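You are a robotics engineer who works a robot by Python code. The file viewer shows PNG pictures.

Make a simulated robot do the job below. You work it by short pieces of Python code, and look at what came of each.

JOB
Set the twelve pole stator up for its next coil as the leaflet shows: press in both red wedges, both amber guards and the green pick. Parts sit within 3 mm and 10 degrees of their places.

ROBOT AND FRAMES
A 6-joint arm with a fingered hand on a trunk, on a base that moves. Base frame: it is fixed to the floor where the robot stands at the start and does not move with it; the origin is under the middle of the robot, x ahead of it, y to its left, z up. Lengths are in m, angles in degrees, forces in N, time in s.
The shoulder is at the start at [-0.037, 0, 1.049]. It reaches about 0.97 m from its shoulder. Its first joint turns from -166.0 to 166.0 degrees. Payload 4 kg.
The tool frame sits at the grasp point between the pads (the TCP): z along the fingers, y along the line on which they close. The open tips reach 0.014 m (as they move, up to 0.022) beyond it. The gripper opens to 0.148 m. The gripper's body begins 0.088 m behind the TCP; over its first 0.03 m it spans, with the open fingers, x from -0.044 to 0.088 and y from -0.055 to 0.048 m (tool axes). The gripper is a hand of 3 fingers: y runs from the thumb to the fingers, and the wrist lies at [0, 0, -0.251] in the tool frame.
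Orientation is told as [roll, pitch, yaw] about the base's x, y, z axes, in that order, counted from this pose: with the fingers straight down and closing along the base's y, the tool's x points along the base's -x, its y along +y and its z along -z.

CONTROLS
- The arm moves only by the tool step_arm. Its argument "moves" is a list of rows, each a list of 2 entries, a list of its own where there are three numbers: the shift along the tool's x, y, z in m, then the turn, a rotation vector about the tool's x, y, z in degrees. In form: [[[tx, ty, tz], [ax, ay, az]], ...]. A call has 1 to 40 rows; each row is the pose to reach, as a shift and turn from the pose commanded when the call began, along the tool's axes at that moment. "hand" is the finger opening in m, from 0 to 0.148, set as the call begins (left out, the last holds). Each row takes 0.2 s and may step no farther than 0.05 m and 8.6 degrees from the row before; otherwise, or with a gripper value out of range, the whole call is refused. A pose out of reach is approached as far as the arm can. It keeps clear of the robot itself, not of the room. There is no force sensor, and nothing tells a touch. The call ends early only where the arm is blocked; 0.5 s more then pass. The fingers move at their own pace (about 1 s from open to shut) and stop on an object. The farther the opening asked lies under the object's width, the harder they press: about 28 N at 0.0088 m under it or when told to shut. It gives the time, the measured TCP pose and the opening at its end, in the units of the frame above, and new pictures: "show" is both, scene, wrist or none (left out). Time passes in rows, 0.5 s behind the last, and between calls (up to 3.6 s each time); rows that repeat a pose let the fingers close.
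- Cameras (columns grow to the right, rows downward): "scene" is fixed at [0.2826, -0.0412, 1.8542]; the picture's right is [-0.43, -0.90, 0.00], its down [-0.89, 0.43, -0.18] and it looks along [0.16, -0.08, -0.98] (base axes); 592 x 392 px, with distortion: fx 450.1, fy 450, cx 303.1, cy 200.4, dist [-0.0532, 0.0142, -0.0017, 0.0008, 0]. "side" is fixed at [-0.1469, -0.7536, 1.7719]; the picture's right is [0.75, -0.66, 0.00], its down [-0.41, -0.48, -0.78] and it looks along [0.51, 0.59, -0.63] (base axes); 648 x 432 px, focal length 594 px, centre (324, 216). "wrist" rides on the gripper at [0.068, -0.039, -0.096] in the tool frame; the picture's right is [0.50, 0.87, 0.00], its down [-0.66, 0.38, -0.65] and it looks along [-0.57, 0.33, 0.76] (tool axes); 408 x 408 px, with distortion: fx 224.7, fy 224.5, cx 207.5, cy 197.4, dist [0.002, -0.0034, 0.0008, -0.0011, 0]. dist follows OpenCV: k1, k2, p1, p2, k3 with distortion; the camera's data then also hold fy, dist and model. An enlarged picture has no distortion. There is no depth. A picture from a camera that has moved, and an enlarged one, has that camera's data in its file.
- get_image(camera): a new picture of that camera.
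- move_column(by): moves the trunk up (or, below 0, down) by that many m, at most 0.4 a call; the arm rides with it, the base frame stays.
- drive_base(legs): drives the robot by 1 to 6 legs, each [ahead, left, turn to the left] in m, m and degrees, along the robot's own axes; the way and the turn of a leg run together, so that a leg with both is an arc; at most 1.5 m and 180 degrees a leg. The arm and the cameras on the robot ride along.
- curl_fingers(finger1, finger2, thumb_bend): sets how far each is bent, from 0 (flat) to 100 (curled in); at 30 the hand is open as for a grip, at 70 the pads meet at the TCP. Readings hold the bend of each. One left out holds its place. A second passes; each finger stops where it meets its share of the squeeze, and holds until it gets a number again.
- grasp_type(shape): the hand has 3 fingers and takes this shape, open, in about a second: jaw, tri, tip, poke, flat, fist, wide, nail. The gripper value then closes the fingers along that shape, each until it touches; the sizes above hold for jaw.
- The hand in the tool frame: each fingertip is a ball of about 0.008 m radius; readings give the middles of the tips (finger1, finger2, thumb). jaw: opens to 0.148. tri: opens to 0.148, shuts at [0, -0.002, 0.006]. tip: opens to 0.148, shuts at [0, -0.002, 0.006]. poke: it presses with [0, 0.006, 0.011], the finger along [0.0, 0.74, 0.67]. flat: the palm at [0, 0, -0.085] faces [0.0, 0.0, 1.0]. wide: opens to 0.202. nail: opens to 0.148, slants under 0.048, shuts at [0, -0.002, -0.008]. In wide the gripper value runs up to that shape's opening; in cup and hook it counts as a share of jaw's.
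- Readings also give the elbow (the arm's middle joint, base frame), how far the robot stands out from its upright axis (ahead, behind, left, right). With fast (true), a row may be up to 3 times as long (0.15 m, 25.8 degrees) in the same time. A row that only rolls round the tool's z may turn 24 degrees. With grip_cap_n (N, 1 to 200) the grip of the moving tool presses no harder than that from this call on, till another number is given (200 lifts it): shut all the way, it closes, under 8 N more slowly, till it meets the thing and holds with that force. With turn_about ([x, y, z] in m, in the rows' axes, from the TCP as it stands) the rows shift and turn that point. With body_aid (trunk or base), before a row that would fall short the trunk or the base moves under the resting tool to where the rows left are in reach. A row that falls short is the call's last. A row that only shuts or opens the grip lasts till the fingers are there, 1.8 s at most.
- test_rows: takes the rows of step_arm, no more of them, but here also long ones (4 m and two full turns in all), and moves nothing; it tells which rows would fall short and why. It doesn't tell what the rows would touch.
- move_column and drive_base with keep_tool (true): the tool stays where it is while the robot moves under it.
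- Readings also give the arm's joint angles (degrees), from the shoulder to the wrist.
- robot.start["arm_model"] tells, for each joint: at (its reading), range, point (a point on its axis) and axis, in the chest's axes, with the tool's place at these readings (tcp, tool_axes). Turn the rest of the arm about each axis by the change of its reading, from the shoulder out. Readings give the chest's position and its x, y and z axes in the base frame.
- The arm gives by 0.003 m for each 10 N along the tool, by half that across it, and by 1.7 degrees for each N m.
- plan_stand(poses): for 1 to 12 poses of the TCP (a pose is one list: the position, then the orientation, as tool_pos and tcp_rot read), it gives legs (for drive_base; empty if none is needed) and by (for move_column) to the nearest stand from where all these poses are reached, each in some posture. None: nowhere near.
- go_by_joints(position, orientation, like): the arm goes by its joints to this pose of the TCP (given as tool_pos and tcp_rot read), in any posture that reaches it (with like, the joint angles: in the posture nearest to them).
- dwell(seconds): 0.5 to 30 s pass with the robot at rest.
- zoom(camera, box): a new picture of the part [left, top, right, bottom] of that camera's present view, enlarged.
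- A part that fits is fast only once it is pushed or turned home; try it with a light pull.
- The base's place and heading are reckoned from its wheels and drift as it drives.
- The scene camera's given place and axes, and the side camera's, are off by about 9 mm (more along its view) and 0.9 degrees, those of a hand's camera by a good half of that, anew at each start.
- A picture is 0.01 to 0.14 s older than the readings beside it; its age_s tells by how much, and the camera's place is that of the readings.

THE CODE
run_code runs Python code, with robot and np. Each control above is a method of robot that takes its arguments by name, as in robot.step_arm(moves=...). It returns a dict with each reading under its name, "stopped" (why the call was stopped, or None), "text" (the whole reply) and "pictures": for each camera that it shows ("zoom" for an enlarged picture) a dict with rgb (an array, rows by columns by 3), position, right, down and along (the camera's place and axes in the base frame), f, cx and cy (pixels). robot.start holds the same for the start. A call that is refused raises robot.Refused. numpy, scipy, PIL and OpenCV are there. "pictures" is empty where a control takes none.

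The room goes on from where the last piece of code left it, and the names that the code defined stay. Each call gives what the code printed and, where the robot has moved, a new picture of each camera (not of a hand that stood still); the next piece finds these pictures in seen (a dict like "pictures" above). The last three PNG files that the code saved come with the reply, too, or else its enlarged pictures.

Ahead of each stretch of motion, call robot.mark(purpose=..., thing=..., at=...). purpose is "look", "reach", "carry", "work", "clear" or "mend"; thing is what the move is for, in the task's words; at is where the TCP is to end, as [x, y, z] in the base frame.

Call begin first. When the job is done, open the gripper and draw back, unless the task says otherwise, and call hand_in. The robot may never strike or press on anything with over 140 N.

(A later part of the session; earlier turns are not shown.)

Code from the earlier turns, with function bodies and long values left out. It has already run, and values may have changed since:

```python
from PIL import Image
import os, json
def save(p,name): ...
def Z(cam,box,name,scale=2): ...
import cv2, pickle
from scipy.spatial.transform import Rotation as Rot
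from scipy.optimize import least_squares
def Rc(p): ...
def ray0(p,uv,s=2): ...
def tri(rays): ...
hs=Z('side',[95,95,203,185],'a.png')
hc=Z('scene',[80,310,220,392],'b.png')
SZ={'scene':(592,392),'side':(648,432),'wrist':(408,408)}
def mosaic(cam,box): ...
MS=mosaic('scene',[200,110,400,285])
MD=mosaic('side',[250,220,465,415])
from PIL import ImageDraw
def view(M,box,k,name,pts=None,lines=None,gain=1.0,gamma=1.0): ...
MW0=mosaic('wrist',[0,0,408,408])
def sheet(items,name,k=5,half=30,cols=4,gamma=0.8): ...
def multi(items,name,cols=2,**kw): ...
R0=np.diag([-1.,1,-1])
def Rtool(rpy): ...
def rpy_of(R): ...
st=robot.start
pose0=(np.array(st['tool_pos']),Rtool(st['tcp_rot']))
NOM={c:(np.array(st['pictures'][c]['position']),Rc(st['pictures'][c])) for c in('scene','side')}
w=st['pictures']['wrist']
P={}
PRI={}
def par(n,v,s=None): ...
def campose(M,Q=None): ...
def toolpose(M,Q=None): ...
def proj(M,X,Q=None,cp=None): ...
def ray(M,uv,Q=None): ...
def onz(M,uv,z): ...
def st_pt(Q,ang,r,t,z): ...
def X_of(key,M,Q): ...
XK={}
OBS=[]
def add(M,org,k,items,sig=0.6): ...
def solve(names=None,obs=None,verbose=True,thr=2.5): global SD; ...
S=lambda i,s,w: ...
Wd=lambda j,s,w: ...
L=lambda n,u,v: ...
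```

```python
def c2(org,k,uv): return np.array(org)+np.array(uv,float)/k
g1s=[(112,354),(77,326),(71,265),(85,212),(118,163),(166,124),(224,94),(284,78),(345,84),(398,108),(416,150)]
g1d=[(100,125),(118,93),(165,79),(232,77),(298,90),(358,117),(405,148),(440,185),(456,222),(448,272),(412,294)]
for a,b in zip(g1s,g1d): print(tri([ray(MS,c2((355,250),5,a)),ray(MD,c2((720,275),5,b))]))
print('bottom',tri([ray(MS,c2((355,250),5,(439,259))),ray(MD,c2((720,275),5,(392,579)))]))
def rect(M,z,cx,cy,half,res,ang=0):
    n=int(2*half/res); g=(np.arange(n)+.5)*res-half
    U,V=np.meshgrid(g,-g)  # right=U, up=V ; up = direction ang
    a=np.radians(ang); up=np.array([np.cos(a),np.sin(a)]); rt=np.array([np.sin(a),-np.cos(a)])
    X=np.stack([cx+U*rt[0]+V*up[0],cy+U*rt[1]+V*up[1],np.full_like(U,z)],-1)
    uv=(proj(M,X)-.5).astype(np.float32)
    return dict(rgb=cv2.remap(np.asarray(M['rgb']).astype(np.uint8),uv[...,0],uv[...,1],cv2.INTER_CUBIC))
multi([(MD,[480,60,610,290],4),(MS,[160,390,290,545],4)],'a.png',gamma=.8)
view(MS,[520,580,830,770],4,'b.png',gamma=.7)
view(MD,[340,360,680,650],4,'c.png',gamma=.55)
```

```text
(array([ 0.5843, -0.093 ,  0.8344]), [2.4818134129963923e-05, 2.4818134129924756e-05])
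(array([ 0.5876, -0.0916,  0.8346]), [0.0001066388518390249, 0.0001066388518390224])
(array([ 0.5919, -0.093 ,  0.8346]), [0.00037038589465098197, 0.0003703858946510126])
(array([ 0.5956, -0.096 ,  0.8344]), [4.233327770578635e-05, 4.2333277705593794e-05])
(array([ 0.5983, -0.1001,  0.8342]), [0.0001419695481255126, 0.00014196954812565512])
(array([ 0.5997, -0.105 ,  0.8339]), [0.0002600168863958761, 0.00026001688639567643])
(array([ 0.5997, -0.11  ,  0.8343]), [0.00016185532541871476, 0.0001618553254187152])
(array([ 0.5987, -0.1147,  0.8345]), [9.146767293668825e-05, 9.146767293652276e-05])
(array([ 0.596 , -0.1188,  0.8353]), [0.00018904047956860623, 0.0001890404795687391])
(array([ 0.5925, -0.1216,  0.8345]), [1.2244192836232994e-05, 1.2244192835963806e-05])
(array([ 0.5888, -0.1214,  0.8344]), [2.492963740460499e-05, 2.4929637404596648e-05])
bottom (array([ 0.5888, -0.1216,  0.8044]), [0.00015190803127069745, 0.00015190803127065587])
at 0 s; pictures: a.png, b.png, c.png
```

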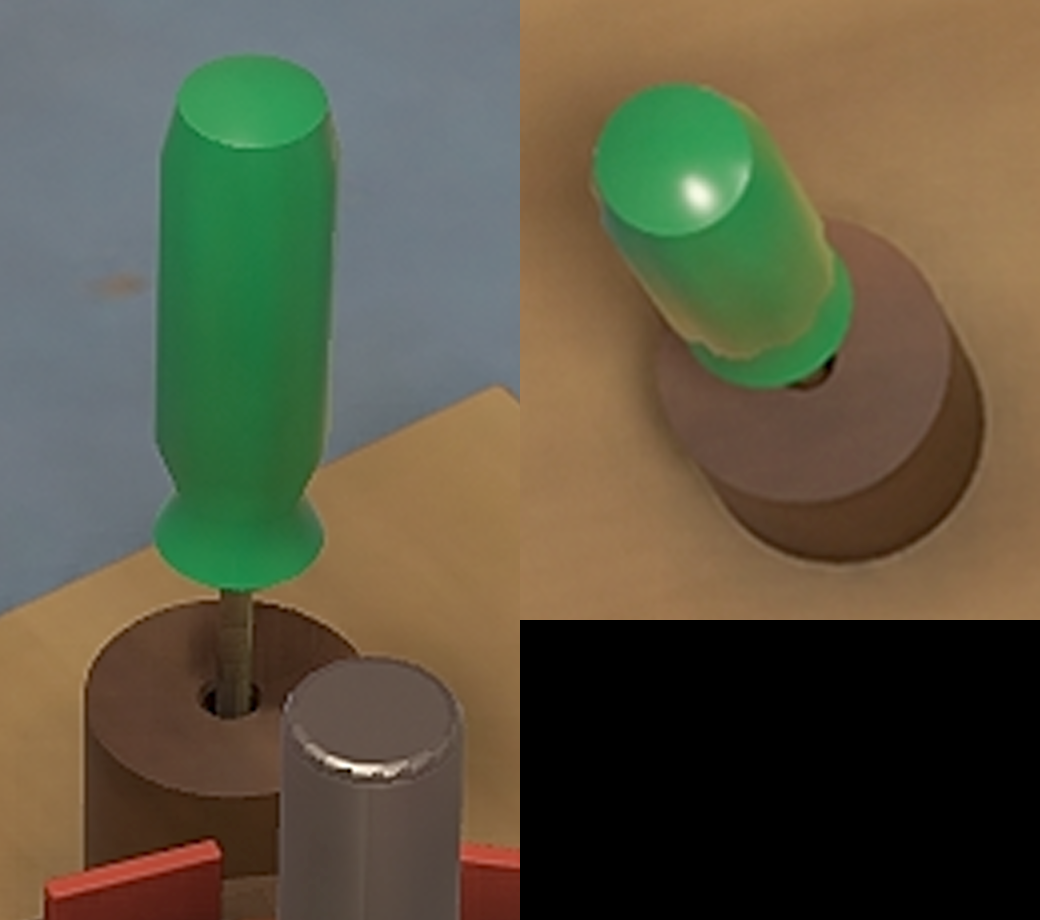

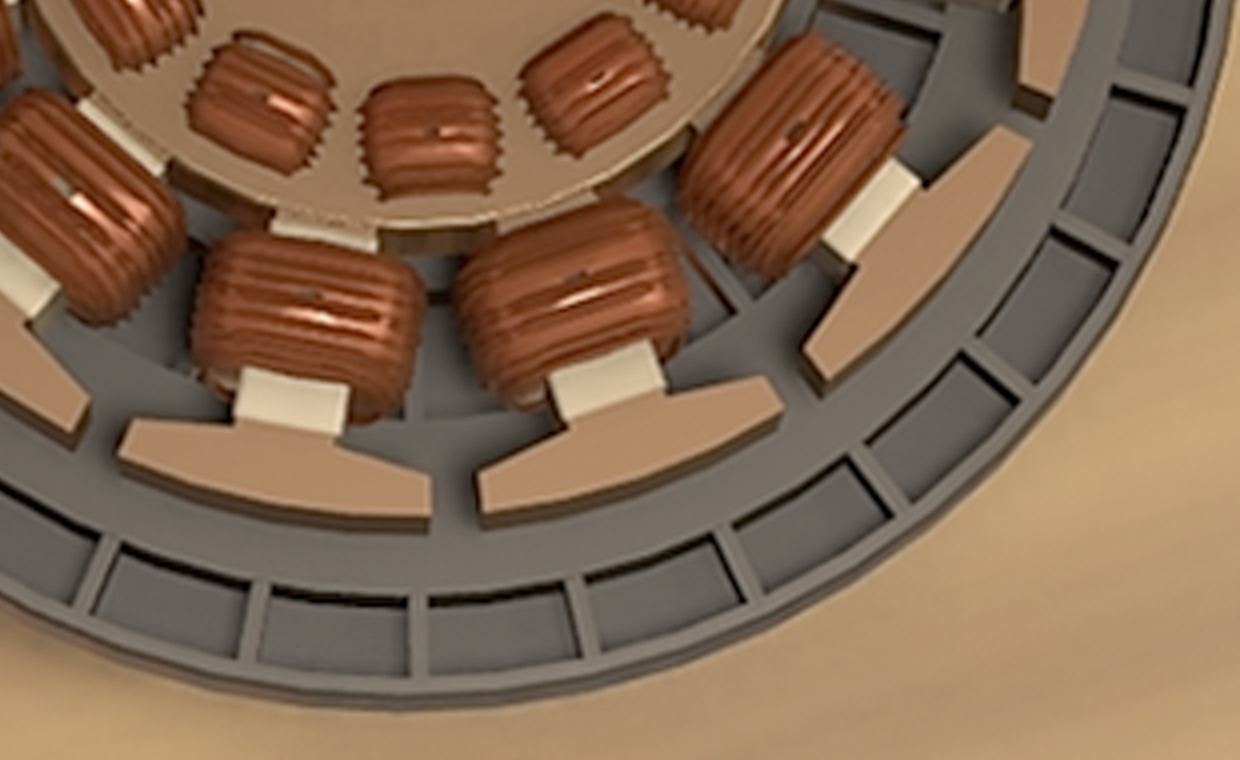

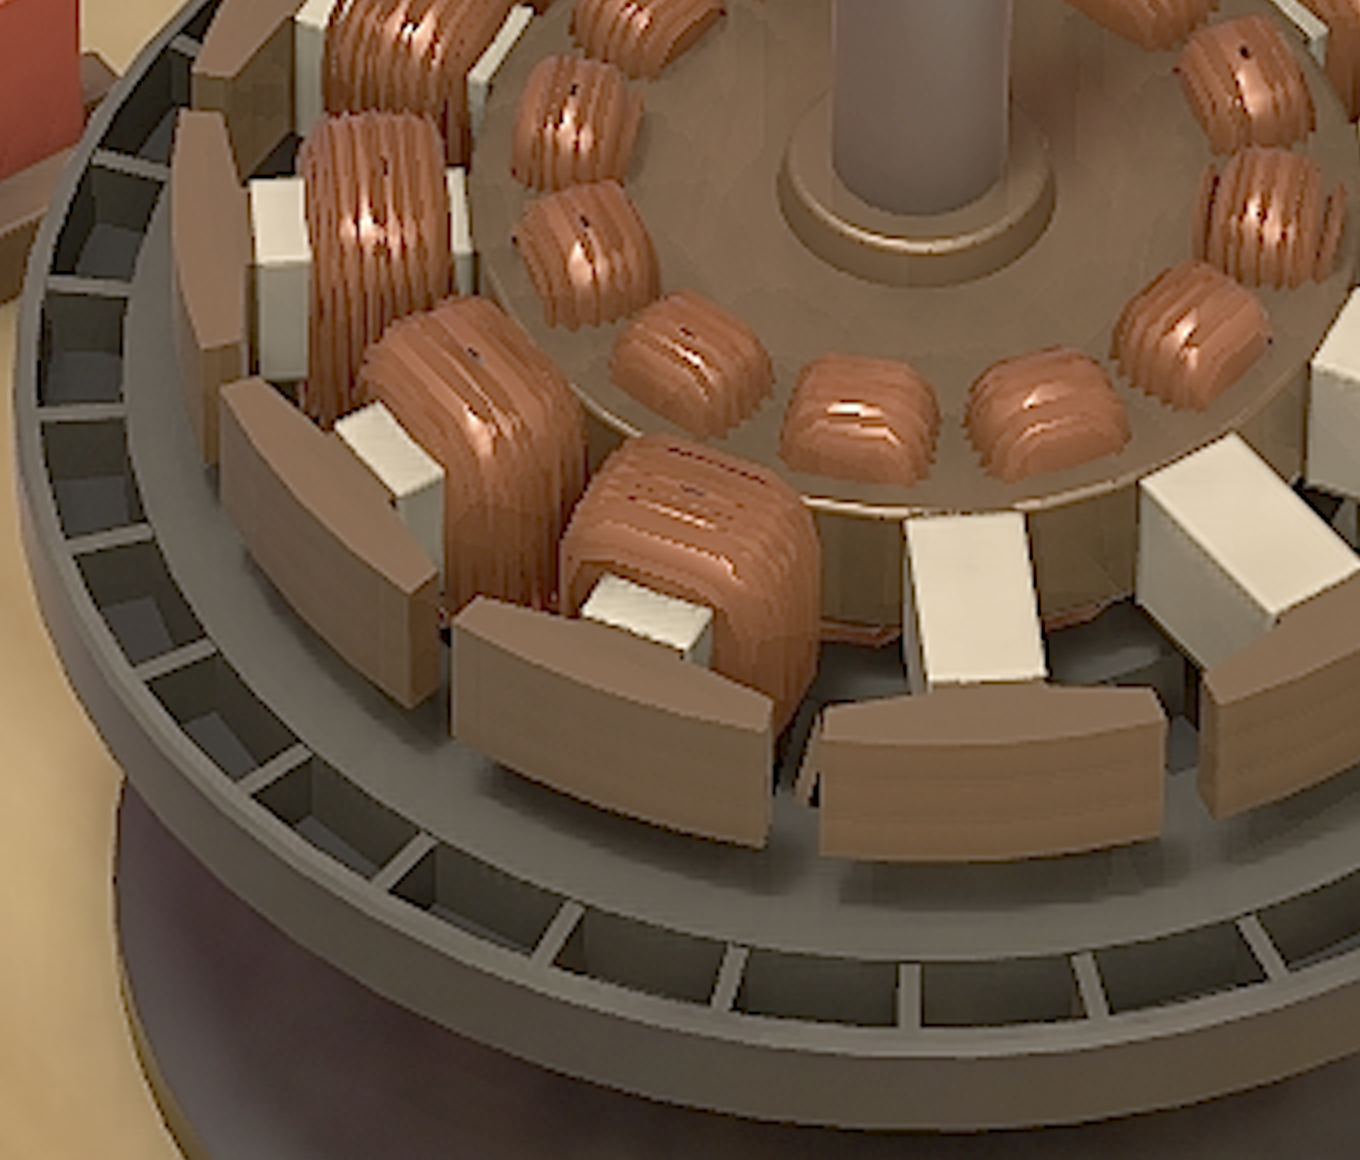

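```python
LD=mosaic('side',[385,195,540,330]); LS=mosaic('scene',[170,0,355,145])
print(LD['rgb'].shape,LS['rgb'].shape)
save(LD,'a.png'); save(LS,'b.png')
```

```text
(811, 930, 3) (886, 1129, 3)
at 0 s; pictures: a.png, b.png
```

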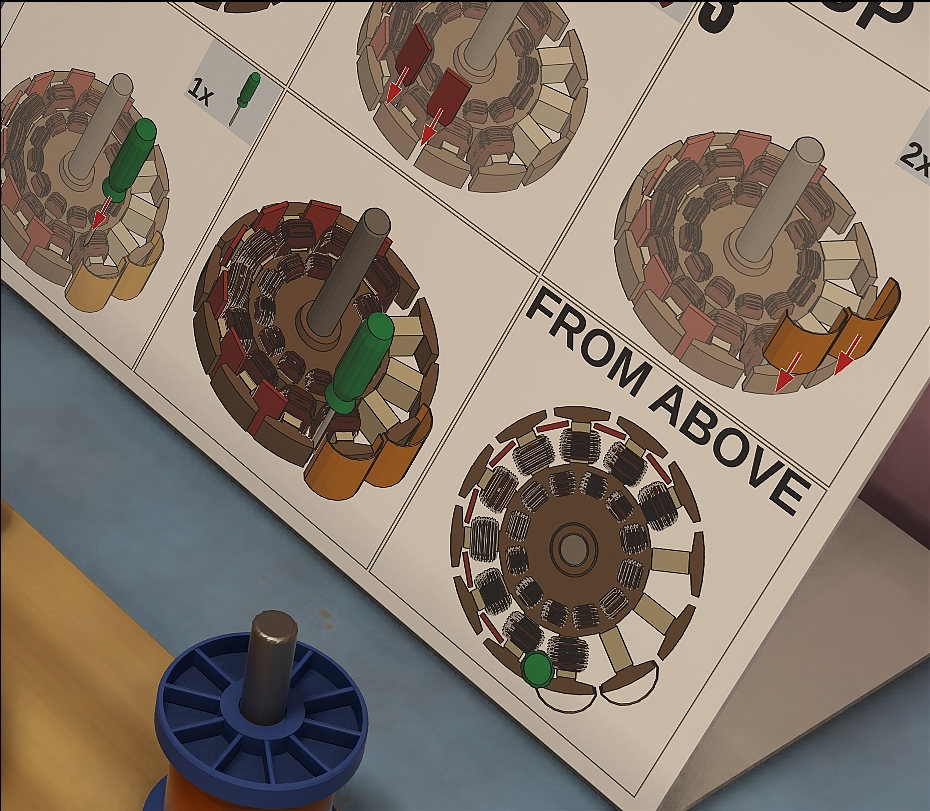

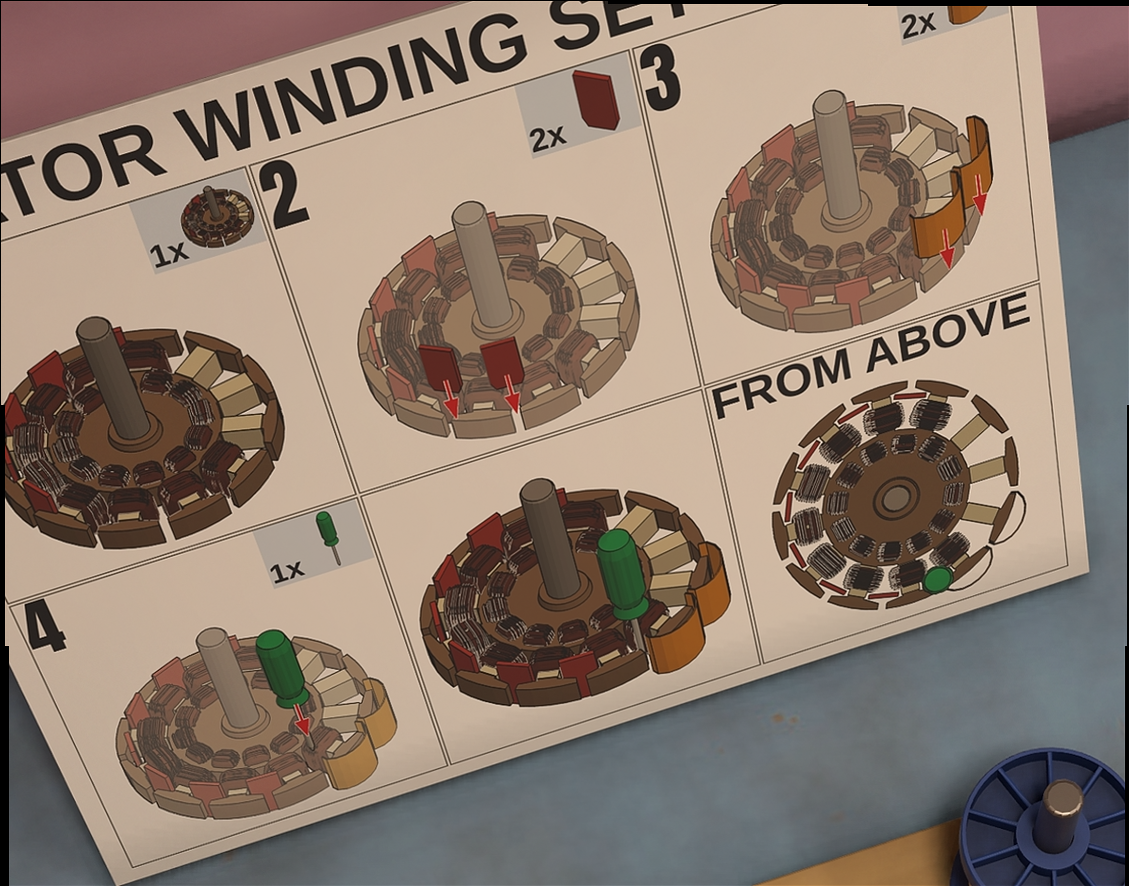

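```python
cs=[((1067,566),(635,797)),((763,663),(371,570)),((1039,284),(825,490)),((704,389),(541,279)),((450,765),(135,369)),((361,497),(288,92))]
Xs=[]
for i,(a,b) in enumerate(cs):
    x,e=tri([ray(LS,a),ray(LD,b)]);print(x,e[0]);Xs.append(x)
Xs=np.array(Xs); o=Xs[4]; ex=Xs[0]-Xs[4]; ex/=np.linalg.norm(ex); ey=(Xs[2]-Xs[0])+(Xs[3]-Xs[1])+(Xs[5]-Xs[4]); ey-=ex*(ey@ex); ey/=np.linalg.norm(ey)
def leaf(M,u0,u1,v0,v1,res):
    U,V=np.meshgrid(np.arange(u0,u1,res)+res/2,np.arange(v1,v0,-res)-res/2)
    uv=(proj(M,o+U[...,None]*ex+V[...,None]*ey)-.5).astype(np.float32)
    return dict(rgb=cv2.remap(M['rgb'],uv[...,0],uv[...,1],cv2.INTER_CUBIC))
print(ex,ey,(Xs-o)@ex,(Xs-o)@ey)
LF=leaf(LD,0,.13,0,.13,.00011); LT=leaf(LD,.125,.255,0,.13,.00011); LF2=leaf(LS,0,.13,0,.13,.00011)
save(LF,'a.png');save(LT,'b.png');save(LF2,'c.png')
```

```text
[ 0.669  -0.3603  0.8033] 0.00039107677282675324
[ 0.6859 -0.2277  0.8039] 0.00044206195807335594
[ 0.7332 -0.3682  0.918 ] 5.779614333934977e-05
[ 0.7509 -0.2357  0.9166] 0.0003057105225713383
[ 0.7022 -0.0933  0.8044] 0.0005780627324567595
[ 0.7675 -0.1019  0.9166] 0.00019134379728529514
[-0.1237 -0.9923 -0.0041] [ 0.4959 -0.0654  0.8659] [0.2691 0.1353 0.2684 0.1348 0.     0.    ] [0.     0.0002 0.1317 0.1306 0.     0.13  ]
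at 0 s; pictures: a.png, b.png, c.png
```

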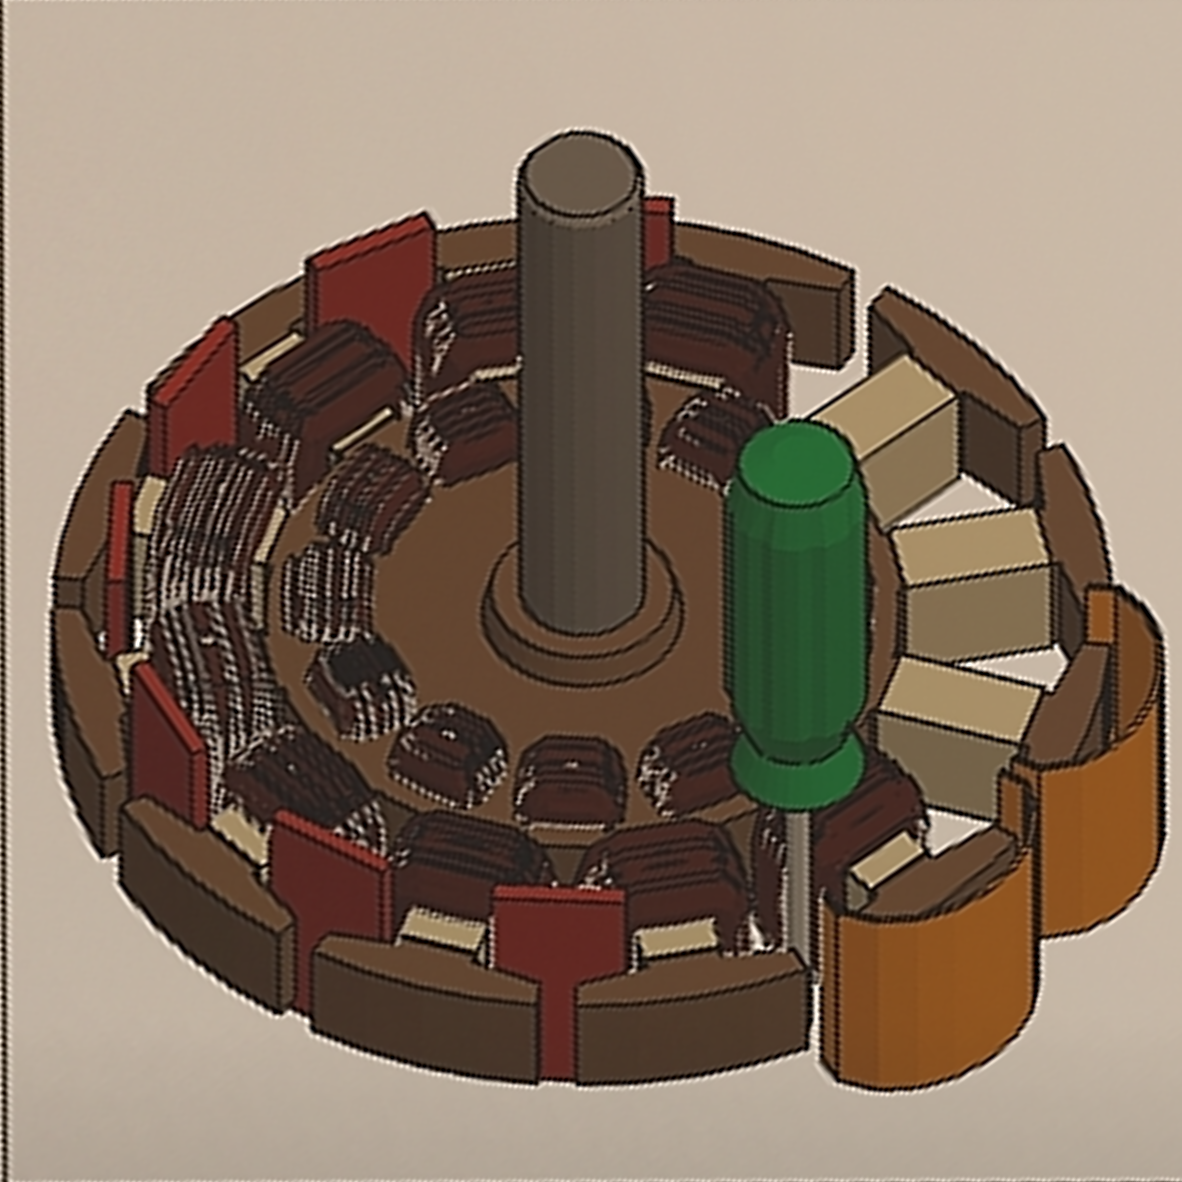

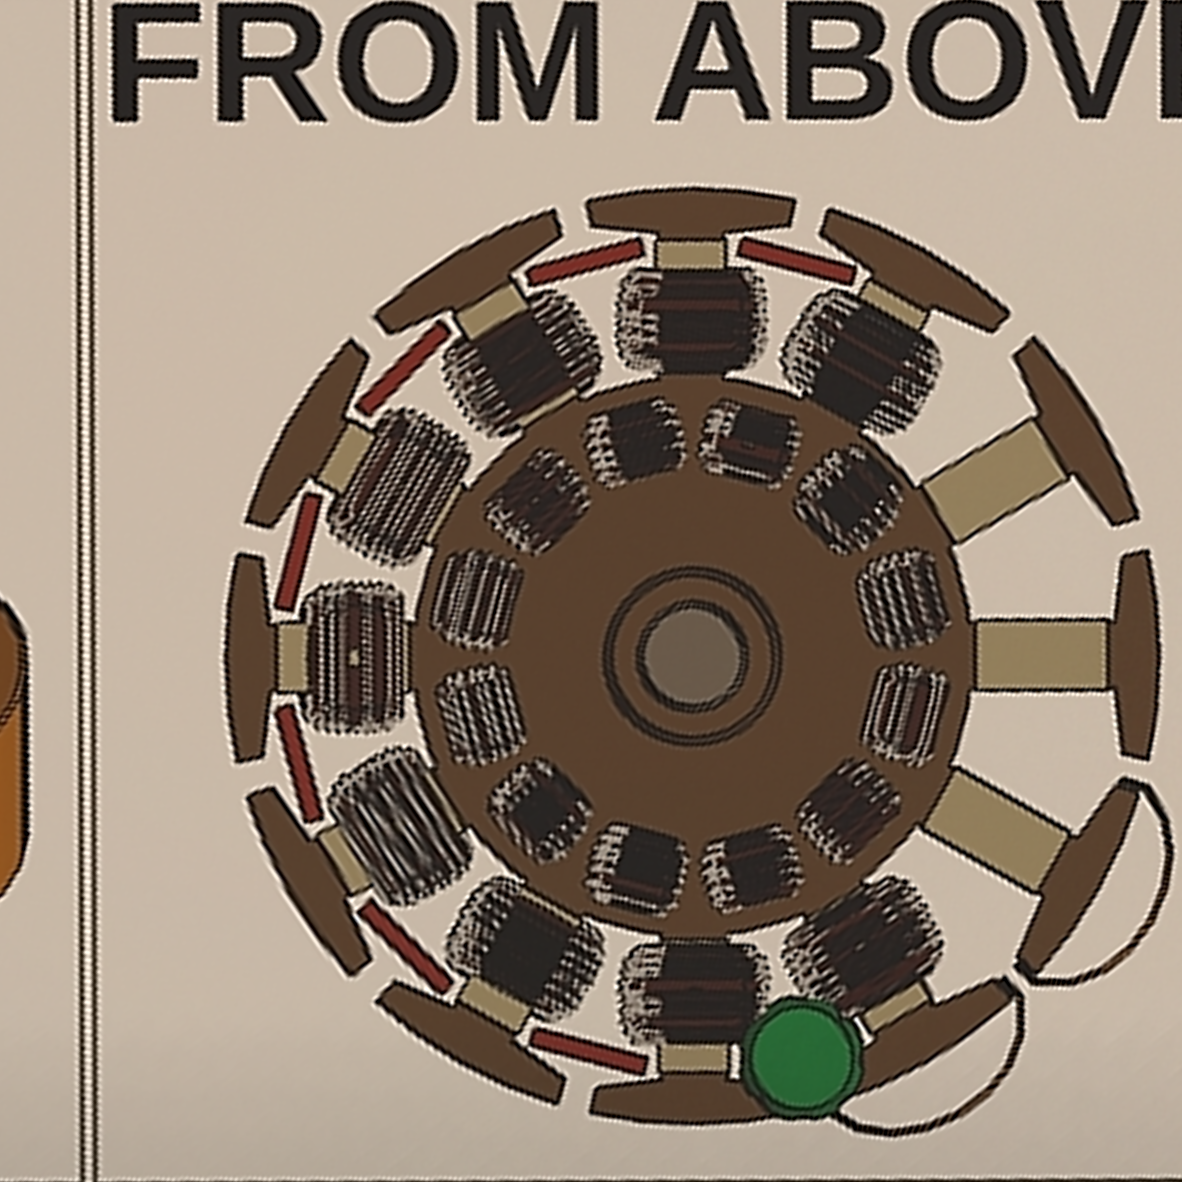

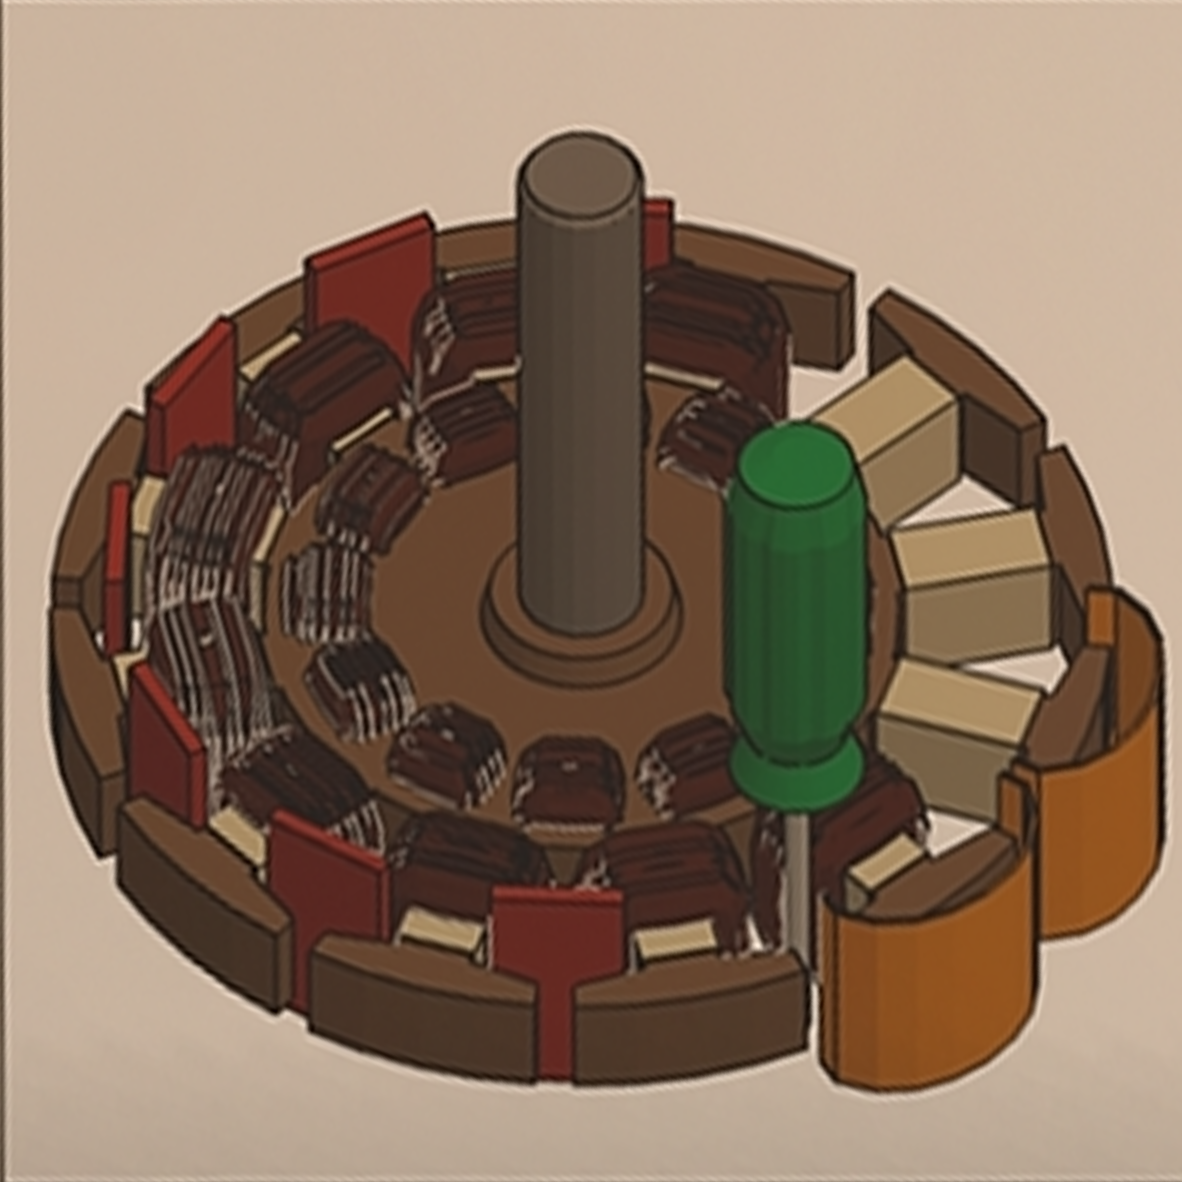

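```python
from scipy.interpolate import PchipInterpolator
CMD=dict(p=np.array(st['tool_pos'],float),R=Rtool([0,0,0]),rpy=np.zeros(3))
LAST=st; LOG=[]
def rows_for(poses):
    return [[(CMD['R'].T@(np.array(p)-CMD['p'])).tolist(),Rot.from_matrix(CMD['R'].T@Rtool(e)).as_rotvec(degrees=True).tolist()] for p,e in poses]
def run(poses,**kw):
    global LAST
    r=robot.step_arm(moves=rows_for(poses),**kw); LAST=r
    p,e=poses[-1]; CMD.update(p=np.array(p,float),R=Rtool(e),rpy=np.array(e,float))
    LOG.append((CMD['p'].copy(),CMD['rpy'].copy(),r))
    print('t',r['time'],'stopped',r['stopped'],'pos',r['tool_pos'],'err mm',(np.array(r['tool_pos'])-CMD['p'])*1e3,'rot',r['tcp_rot'],'w',r['grip_width'])
    print('   tips',r['fingertips'],'q',r['joint angles'],'bend',r['bend'])
    return r
def E(e): return np.array([0,0,e],float) if np.ndim(e)==0 else np.array(e,float)
def path(wps,v=0.035,w=8.0,ease=True,nmin=1):
    # smooth path through waypoints [(pos, yaw or rpy)], from the commanded pose
    Pq=np.array([np.r_[CMD['p'],CMD['rpy']]]+[np.r_[p,E(e)] for p,e in wps])
    d=np.maximum(np.linalg.norm(np.diff(Pq[:,:3],axis=0),axis=1)/v,np.linalg.norm(np.diff(Pq[:,3:],axis=0),axis=1)/w)
    s=np.r_[0,np.cumsum(np.maximum(d,1e-3)**0.8)]
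    f=PchipInterpolator(s,Pq,axis=0); ss_=np.linspace(0,s[-1],2000); Y=f(ss_)
    c=np.r_[0,np.cumsum(np.maximum(np.linalg.norm(np.diff(Y[:,:3],axis=0),axis=1)/v,np.linalg.norm(np.diff(Y[:,3:],axis=0),axis=1)/w))]
    T=c[-1]; ramp=min(1.5,T/2) if ease else 0
    n=max(nmin,int(np.ceil(T+ramp-1e-6))); t=np.arange(1,n+1,dtype=float)
    if ramp>0 and n>=3:
        vv=T/(n-ramp); u=np.where(t<ramp,vv*t**2/(2*ramp),np.where(t>n-ramp,T-vv*(n-t)**2/(2*ramp),vv*(t-ramp/2)))
    else: u=T*t/n
    Y2=f(np.interp(u,c,ss_)); Y2[-1]=Pq[-1]
    return [(y[:3],y[3:]) for y in Y2]
def cur(): return (np.array(LAST['tool_pos']),Rtool(LAST['tcp_rot']))
def shot(cam,box=None,at=None,half=None):
    M0=dict(cam=cam,pose=cur())
    if at is not None:
        pic=robot.start['pictures'][cam]; M0.update(f=pic['f'],cx=pic['cx'],cy=pic['cy']); u=proj(M0,at); W,H=SZ[cam]
        hx,hy=half or (W/12,H/12); box=[max(0,u[0]-hx),max(0,u[1]-hy),min(W,u[0]+hx),min(H,u[1]+hy)]
    M=mosaic(cam,box); M['pose']=cur(); M['tips']=np.array(LAST['fingertips']); return M
tgt=np.array([0.4549,0.0203,0.885])
ps=path([((0.42,0.06,1.0),-5),(tgt,-7.1)])
print(len(ps)); print(robot.test_rows(moves=rows_for(ps))['text'])
robot.mark(purpose='reach',thing='first red wedge',at=[0.4549,0.0203,0.838])
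r=run(ps,hand=0.024)
```

```text
13
every row is in reach
fingertips at the last pose, as now bent (base frame): [[0.39, 0.07, 0.879], [0.53, 0.053, 0.879], [0.445, -0.06, 0.879]]
t 3.0 stopped None pos [0.4536, 0.019, 0.8857] err mm [-1.3 -1.3  0.7] rot [0.2, 0.0, -6.8] w 0.0242
   tips [[0.0175, 0.0102, 0.0063], [-0.0171, 0.0104, 0.0059], [0.0002, -0.0202, 0.0056]] q [-2.2, 19.7, 0.0, 105.2, -0.3, 44.8, -80.7] bend [64.0, 64.0, 64.0]
at 3 s; pictures: scene, wrist, side
```

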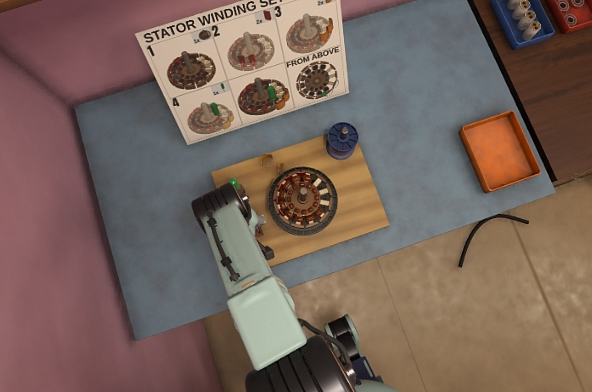

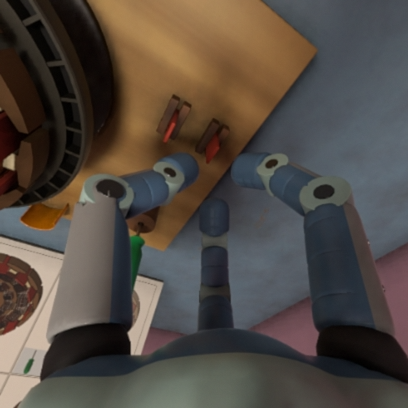

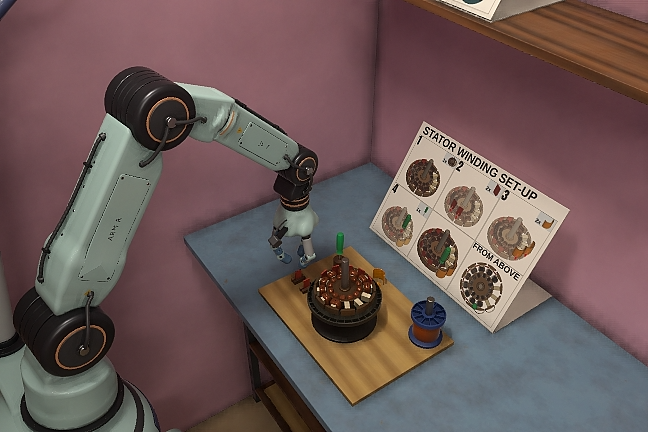

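```python
MW1=shot('wrist',[0,20,380,340]); MD1=shot('side',[245,195,353,300]); MS1=shot('scene',[215,190,313,270])
print(MW1['rgb'].shape,MD1['rgb'].shape)
view(MW1,[0,0,2280,1920],.6,'a.png'); view(MD1,[100,0,500,630],2,'b.png',gamma=.8); view(MS1,[0,0,590,480],2,'c.png',gamma=.8)
r=robot.get_image(camera='wrist'); print(r['text']); pw=r['pictures']['wrist']; tp,tR=cur(); print(tR.T@(pw['position']-tp), tR.T@Rc(pw))
```

```text
(1934, 2295, 3) (631, 649, 3)
taken
[ 0.0687 -0.0401 -0.0949] [[ 0.4996 -0.6549 -0.567 ]
 [ 0.8663  0.3789  0.3256]
 [ 0.0016 -0.6539  0.7566]]
at 3 s; pictures: a.png, b.png, c.png
```

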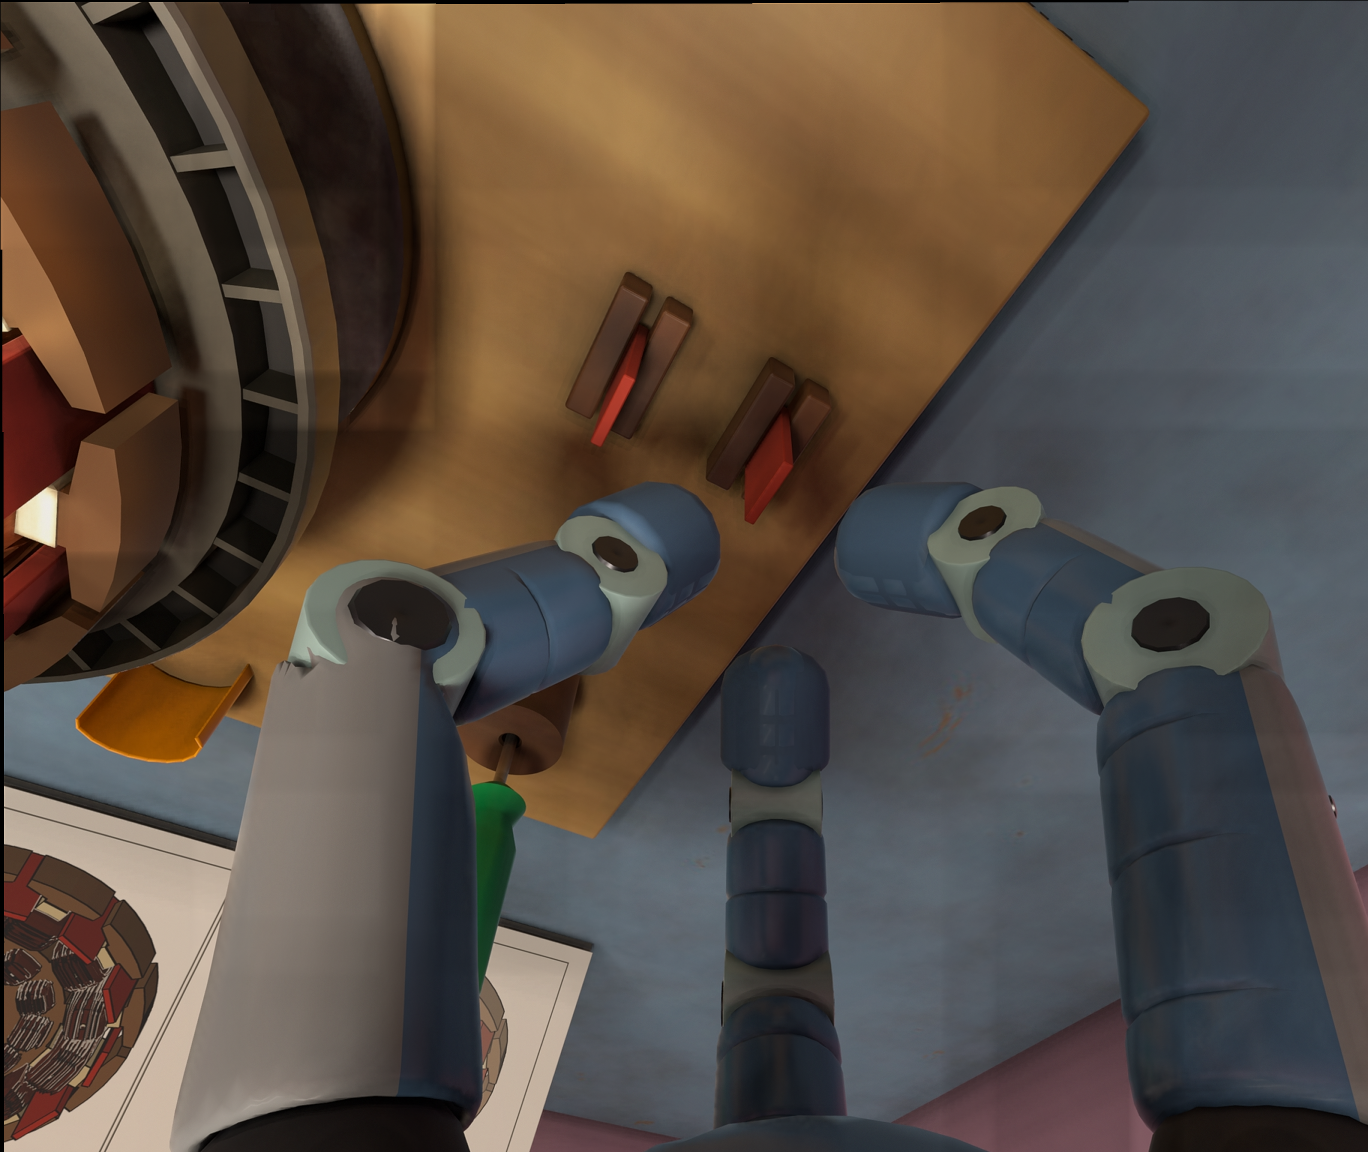

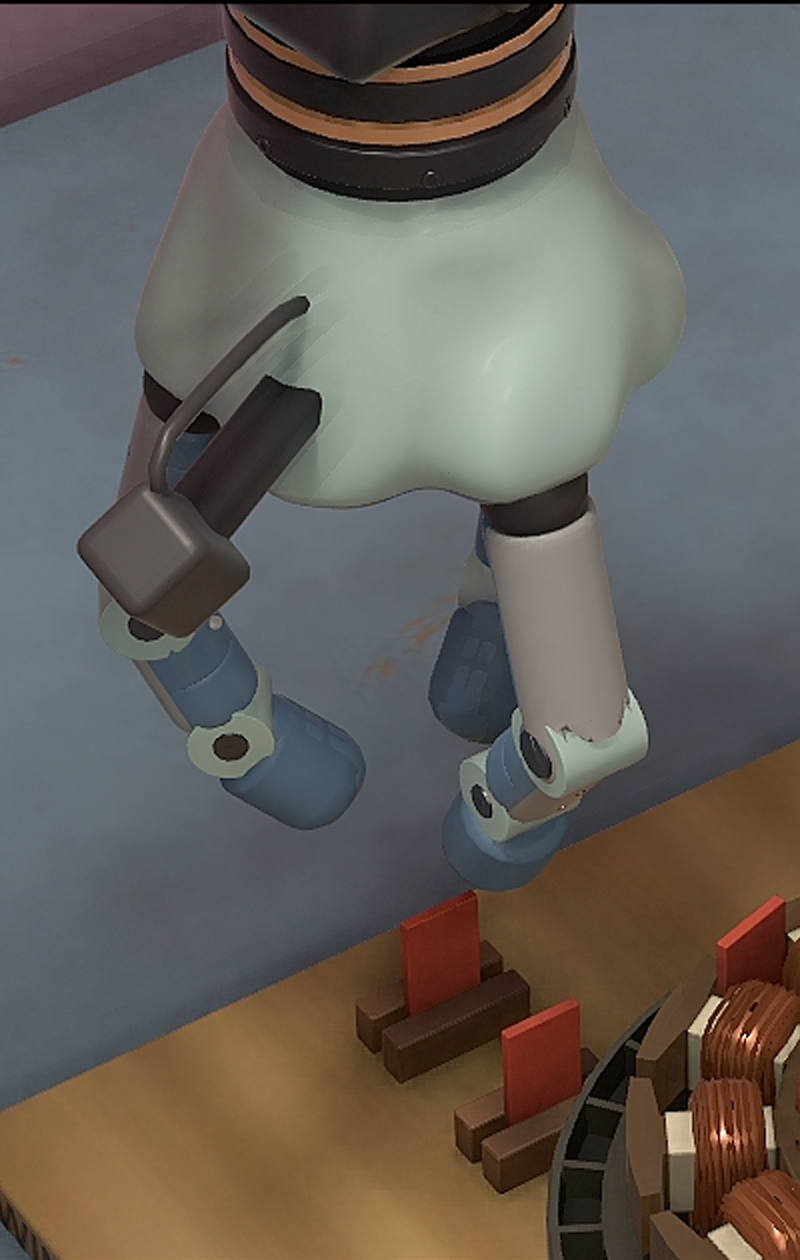

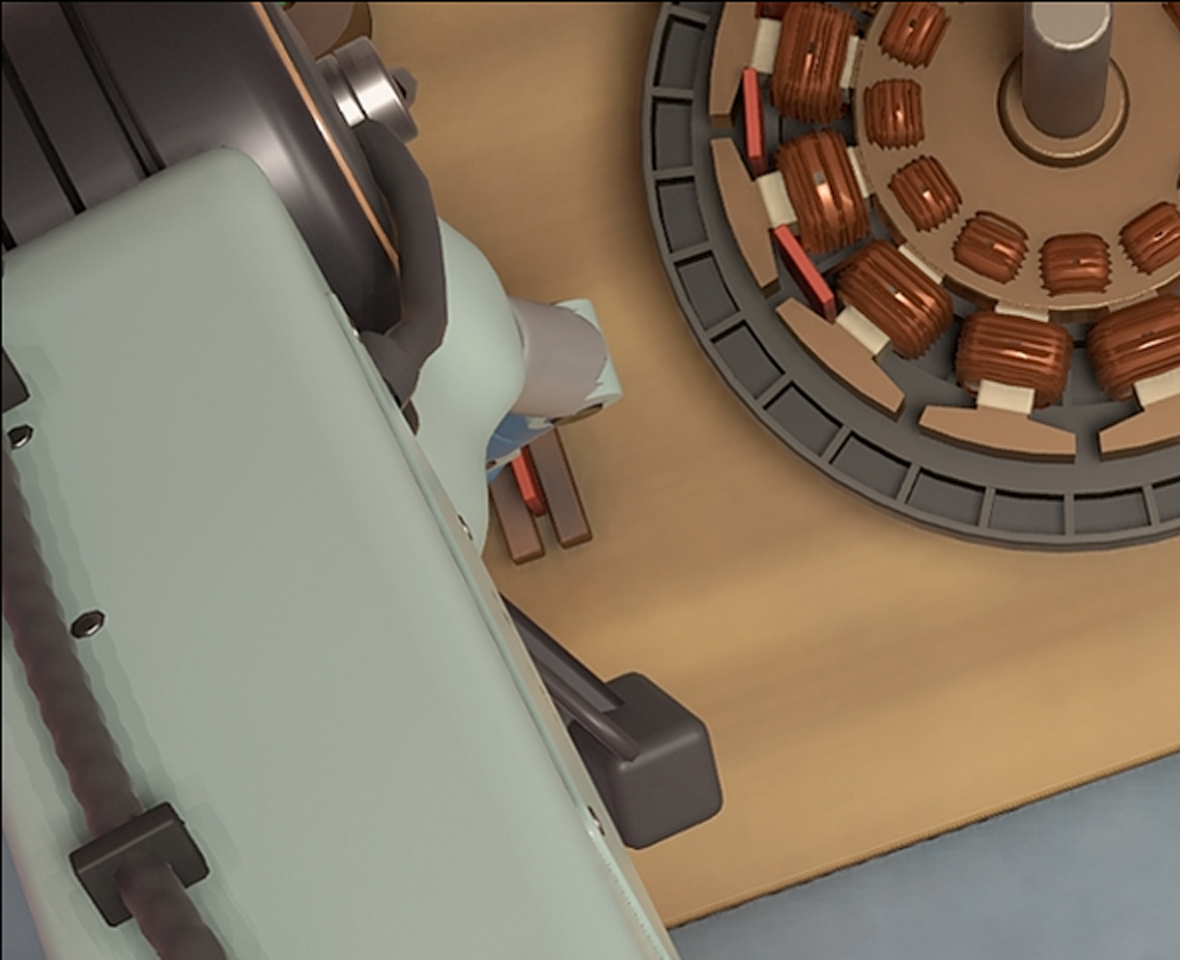

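```python
print(pw['position'],MW1['position'],pw['right'],pw['down'],pw['along'])
def tool_from_cam(pic):
    R=Rc(pic)@NOM['wrist'][1].T; return np.array(pic['position'])-R@NOM['wrist'][0],R
a,b=tool_from_cam(pw); print(a,rpy_of(b),CMD['p'])
print(LAST['text'])
view(MW1,[900,420,1420,900],2.4,'a.png',gamma=.7); view(MW1,[0,130,420,1200],1.2,'b.png',gamma=.7)
sheet([(MW1,np.array(u)/.6) for u in [(1149,111),(595,838),(615,553),(982,522),(399,612),(1170,623),(593,950),(568,963)]],'c.png',k=1.5,half=100)
```

```text
[ 0.3806 -0.013   0.9805] [ 0.3806 -0.013   0.9805] [-0.3935  0.9194  0.0014] [0.6949 0.2964 0.6552] [ 0.6019  0.2588 -0.7555]
[0.4531 0.0176 0.8836] [ 0.0718 -0.0384 -6.8106] [0.4549 0.0203 0.885 ]
time: 3.0
tool_pos: [0.4536, 0.019, 0.8857]
tcp_rot: [0.2, 0.0, -6.8]
grip_width: 0.0242
shape: jaw
bend: [64.0, 64.0, 64.0]
fingertips: [[0.0175, 0.0102, 0.0063], [-0.0171, 0.0104, 0.0059], [0.0002, -0.0202, 0.0056]]
joint angles: [-2.2, 19.7, 0.0, 105.2, -0.3, 44.8, -80.7]
elbow: [0.1827, 0.0079, 1.3544]
joints allow a turn about the tool's z of: [250.0, -90.0]
trunk travel left (down, up): [-0.2, 0.117]
robot x, y, heading: [0.0006, -0.0023, 0.1]
stands out: [0.514, 0.309, 0.357, 0.26]
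chest position: [-0.0673, -0.0002, 1.0542]
chest axes: [[0.9839, 0.0, -0.1789], [0.0, 1.0, 0.0001], [0.1789, -0.0001, 0.9839]]
at 3 s; pictures: a.png, b.png, c.png
```

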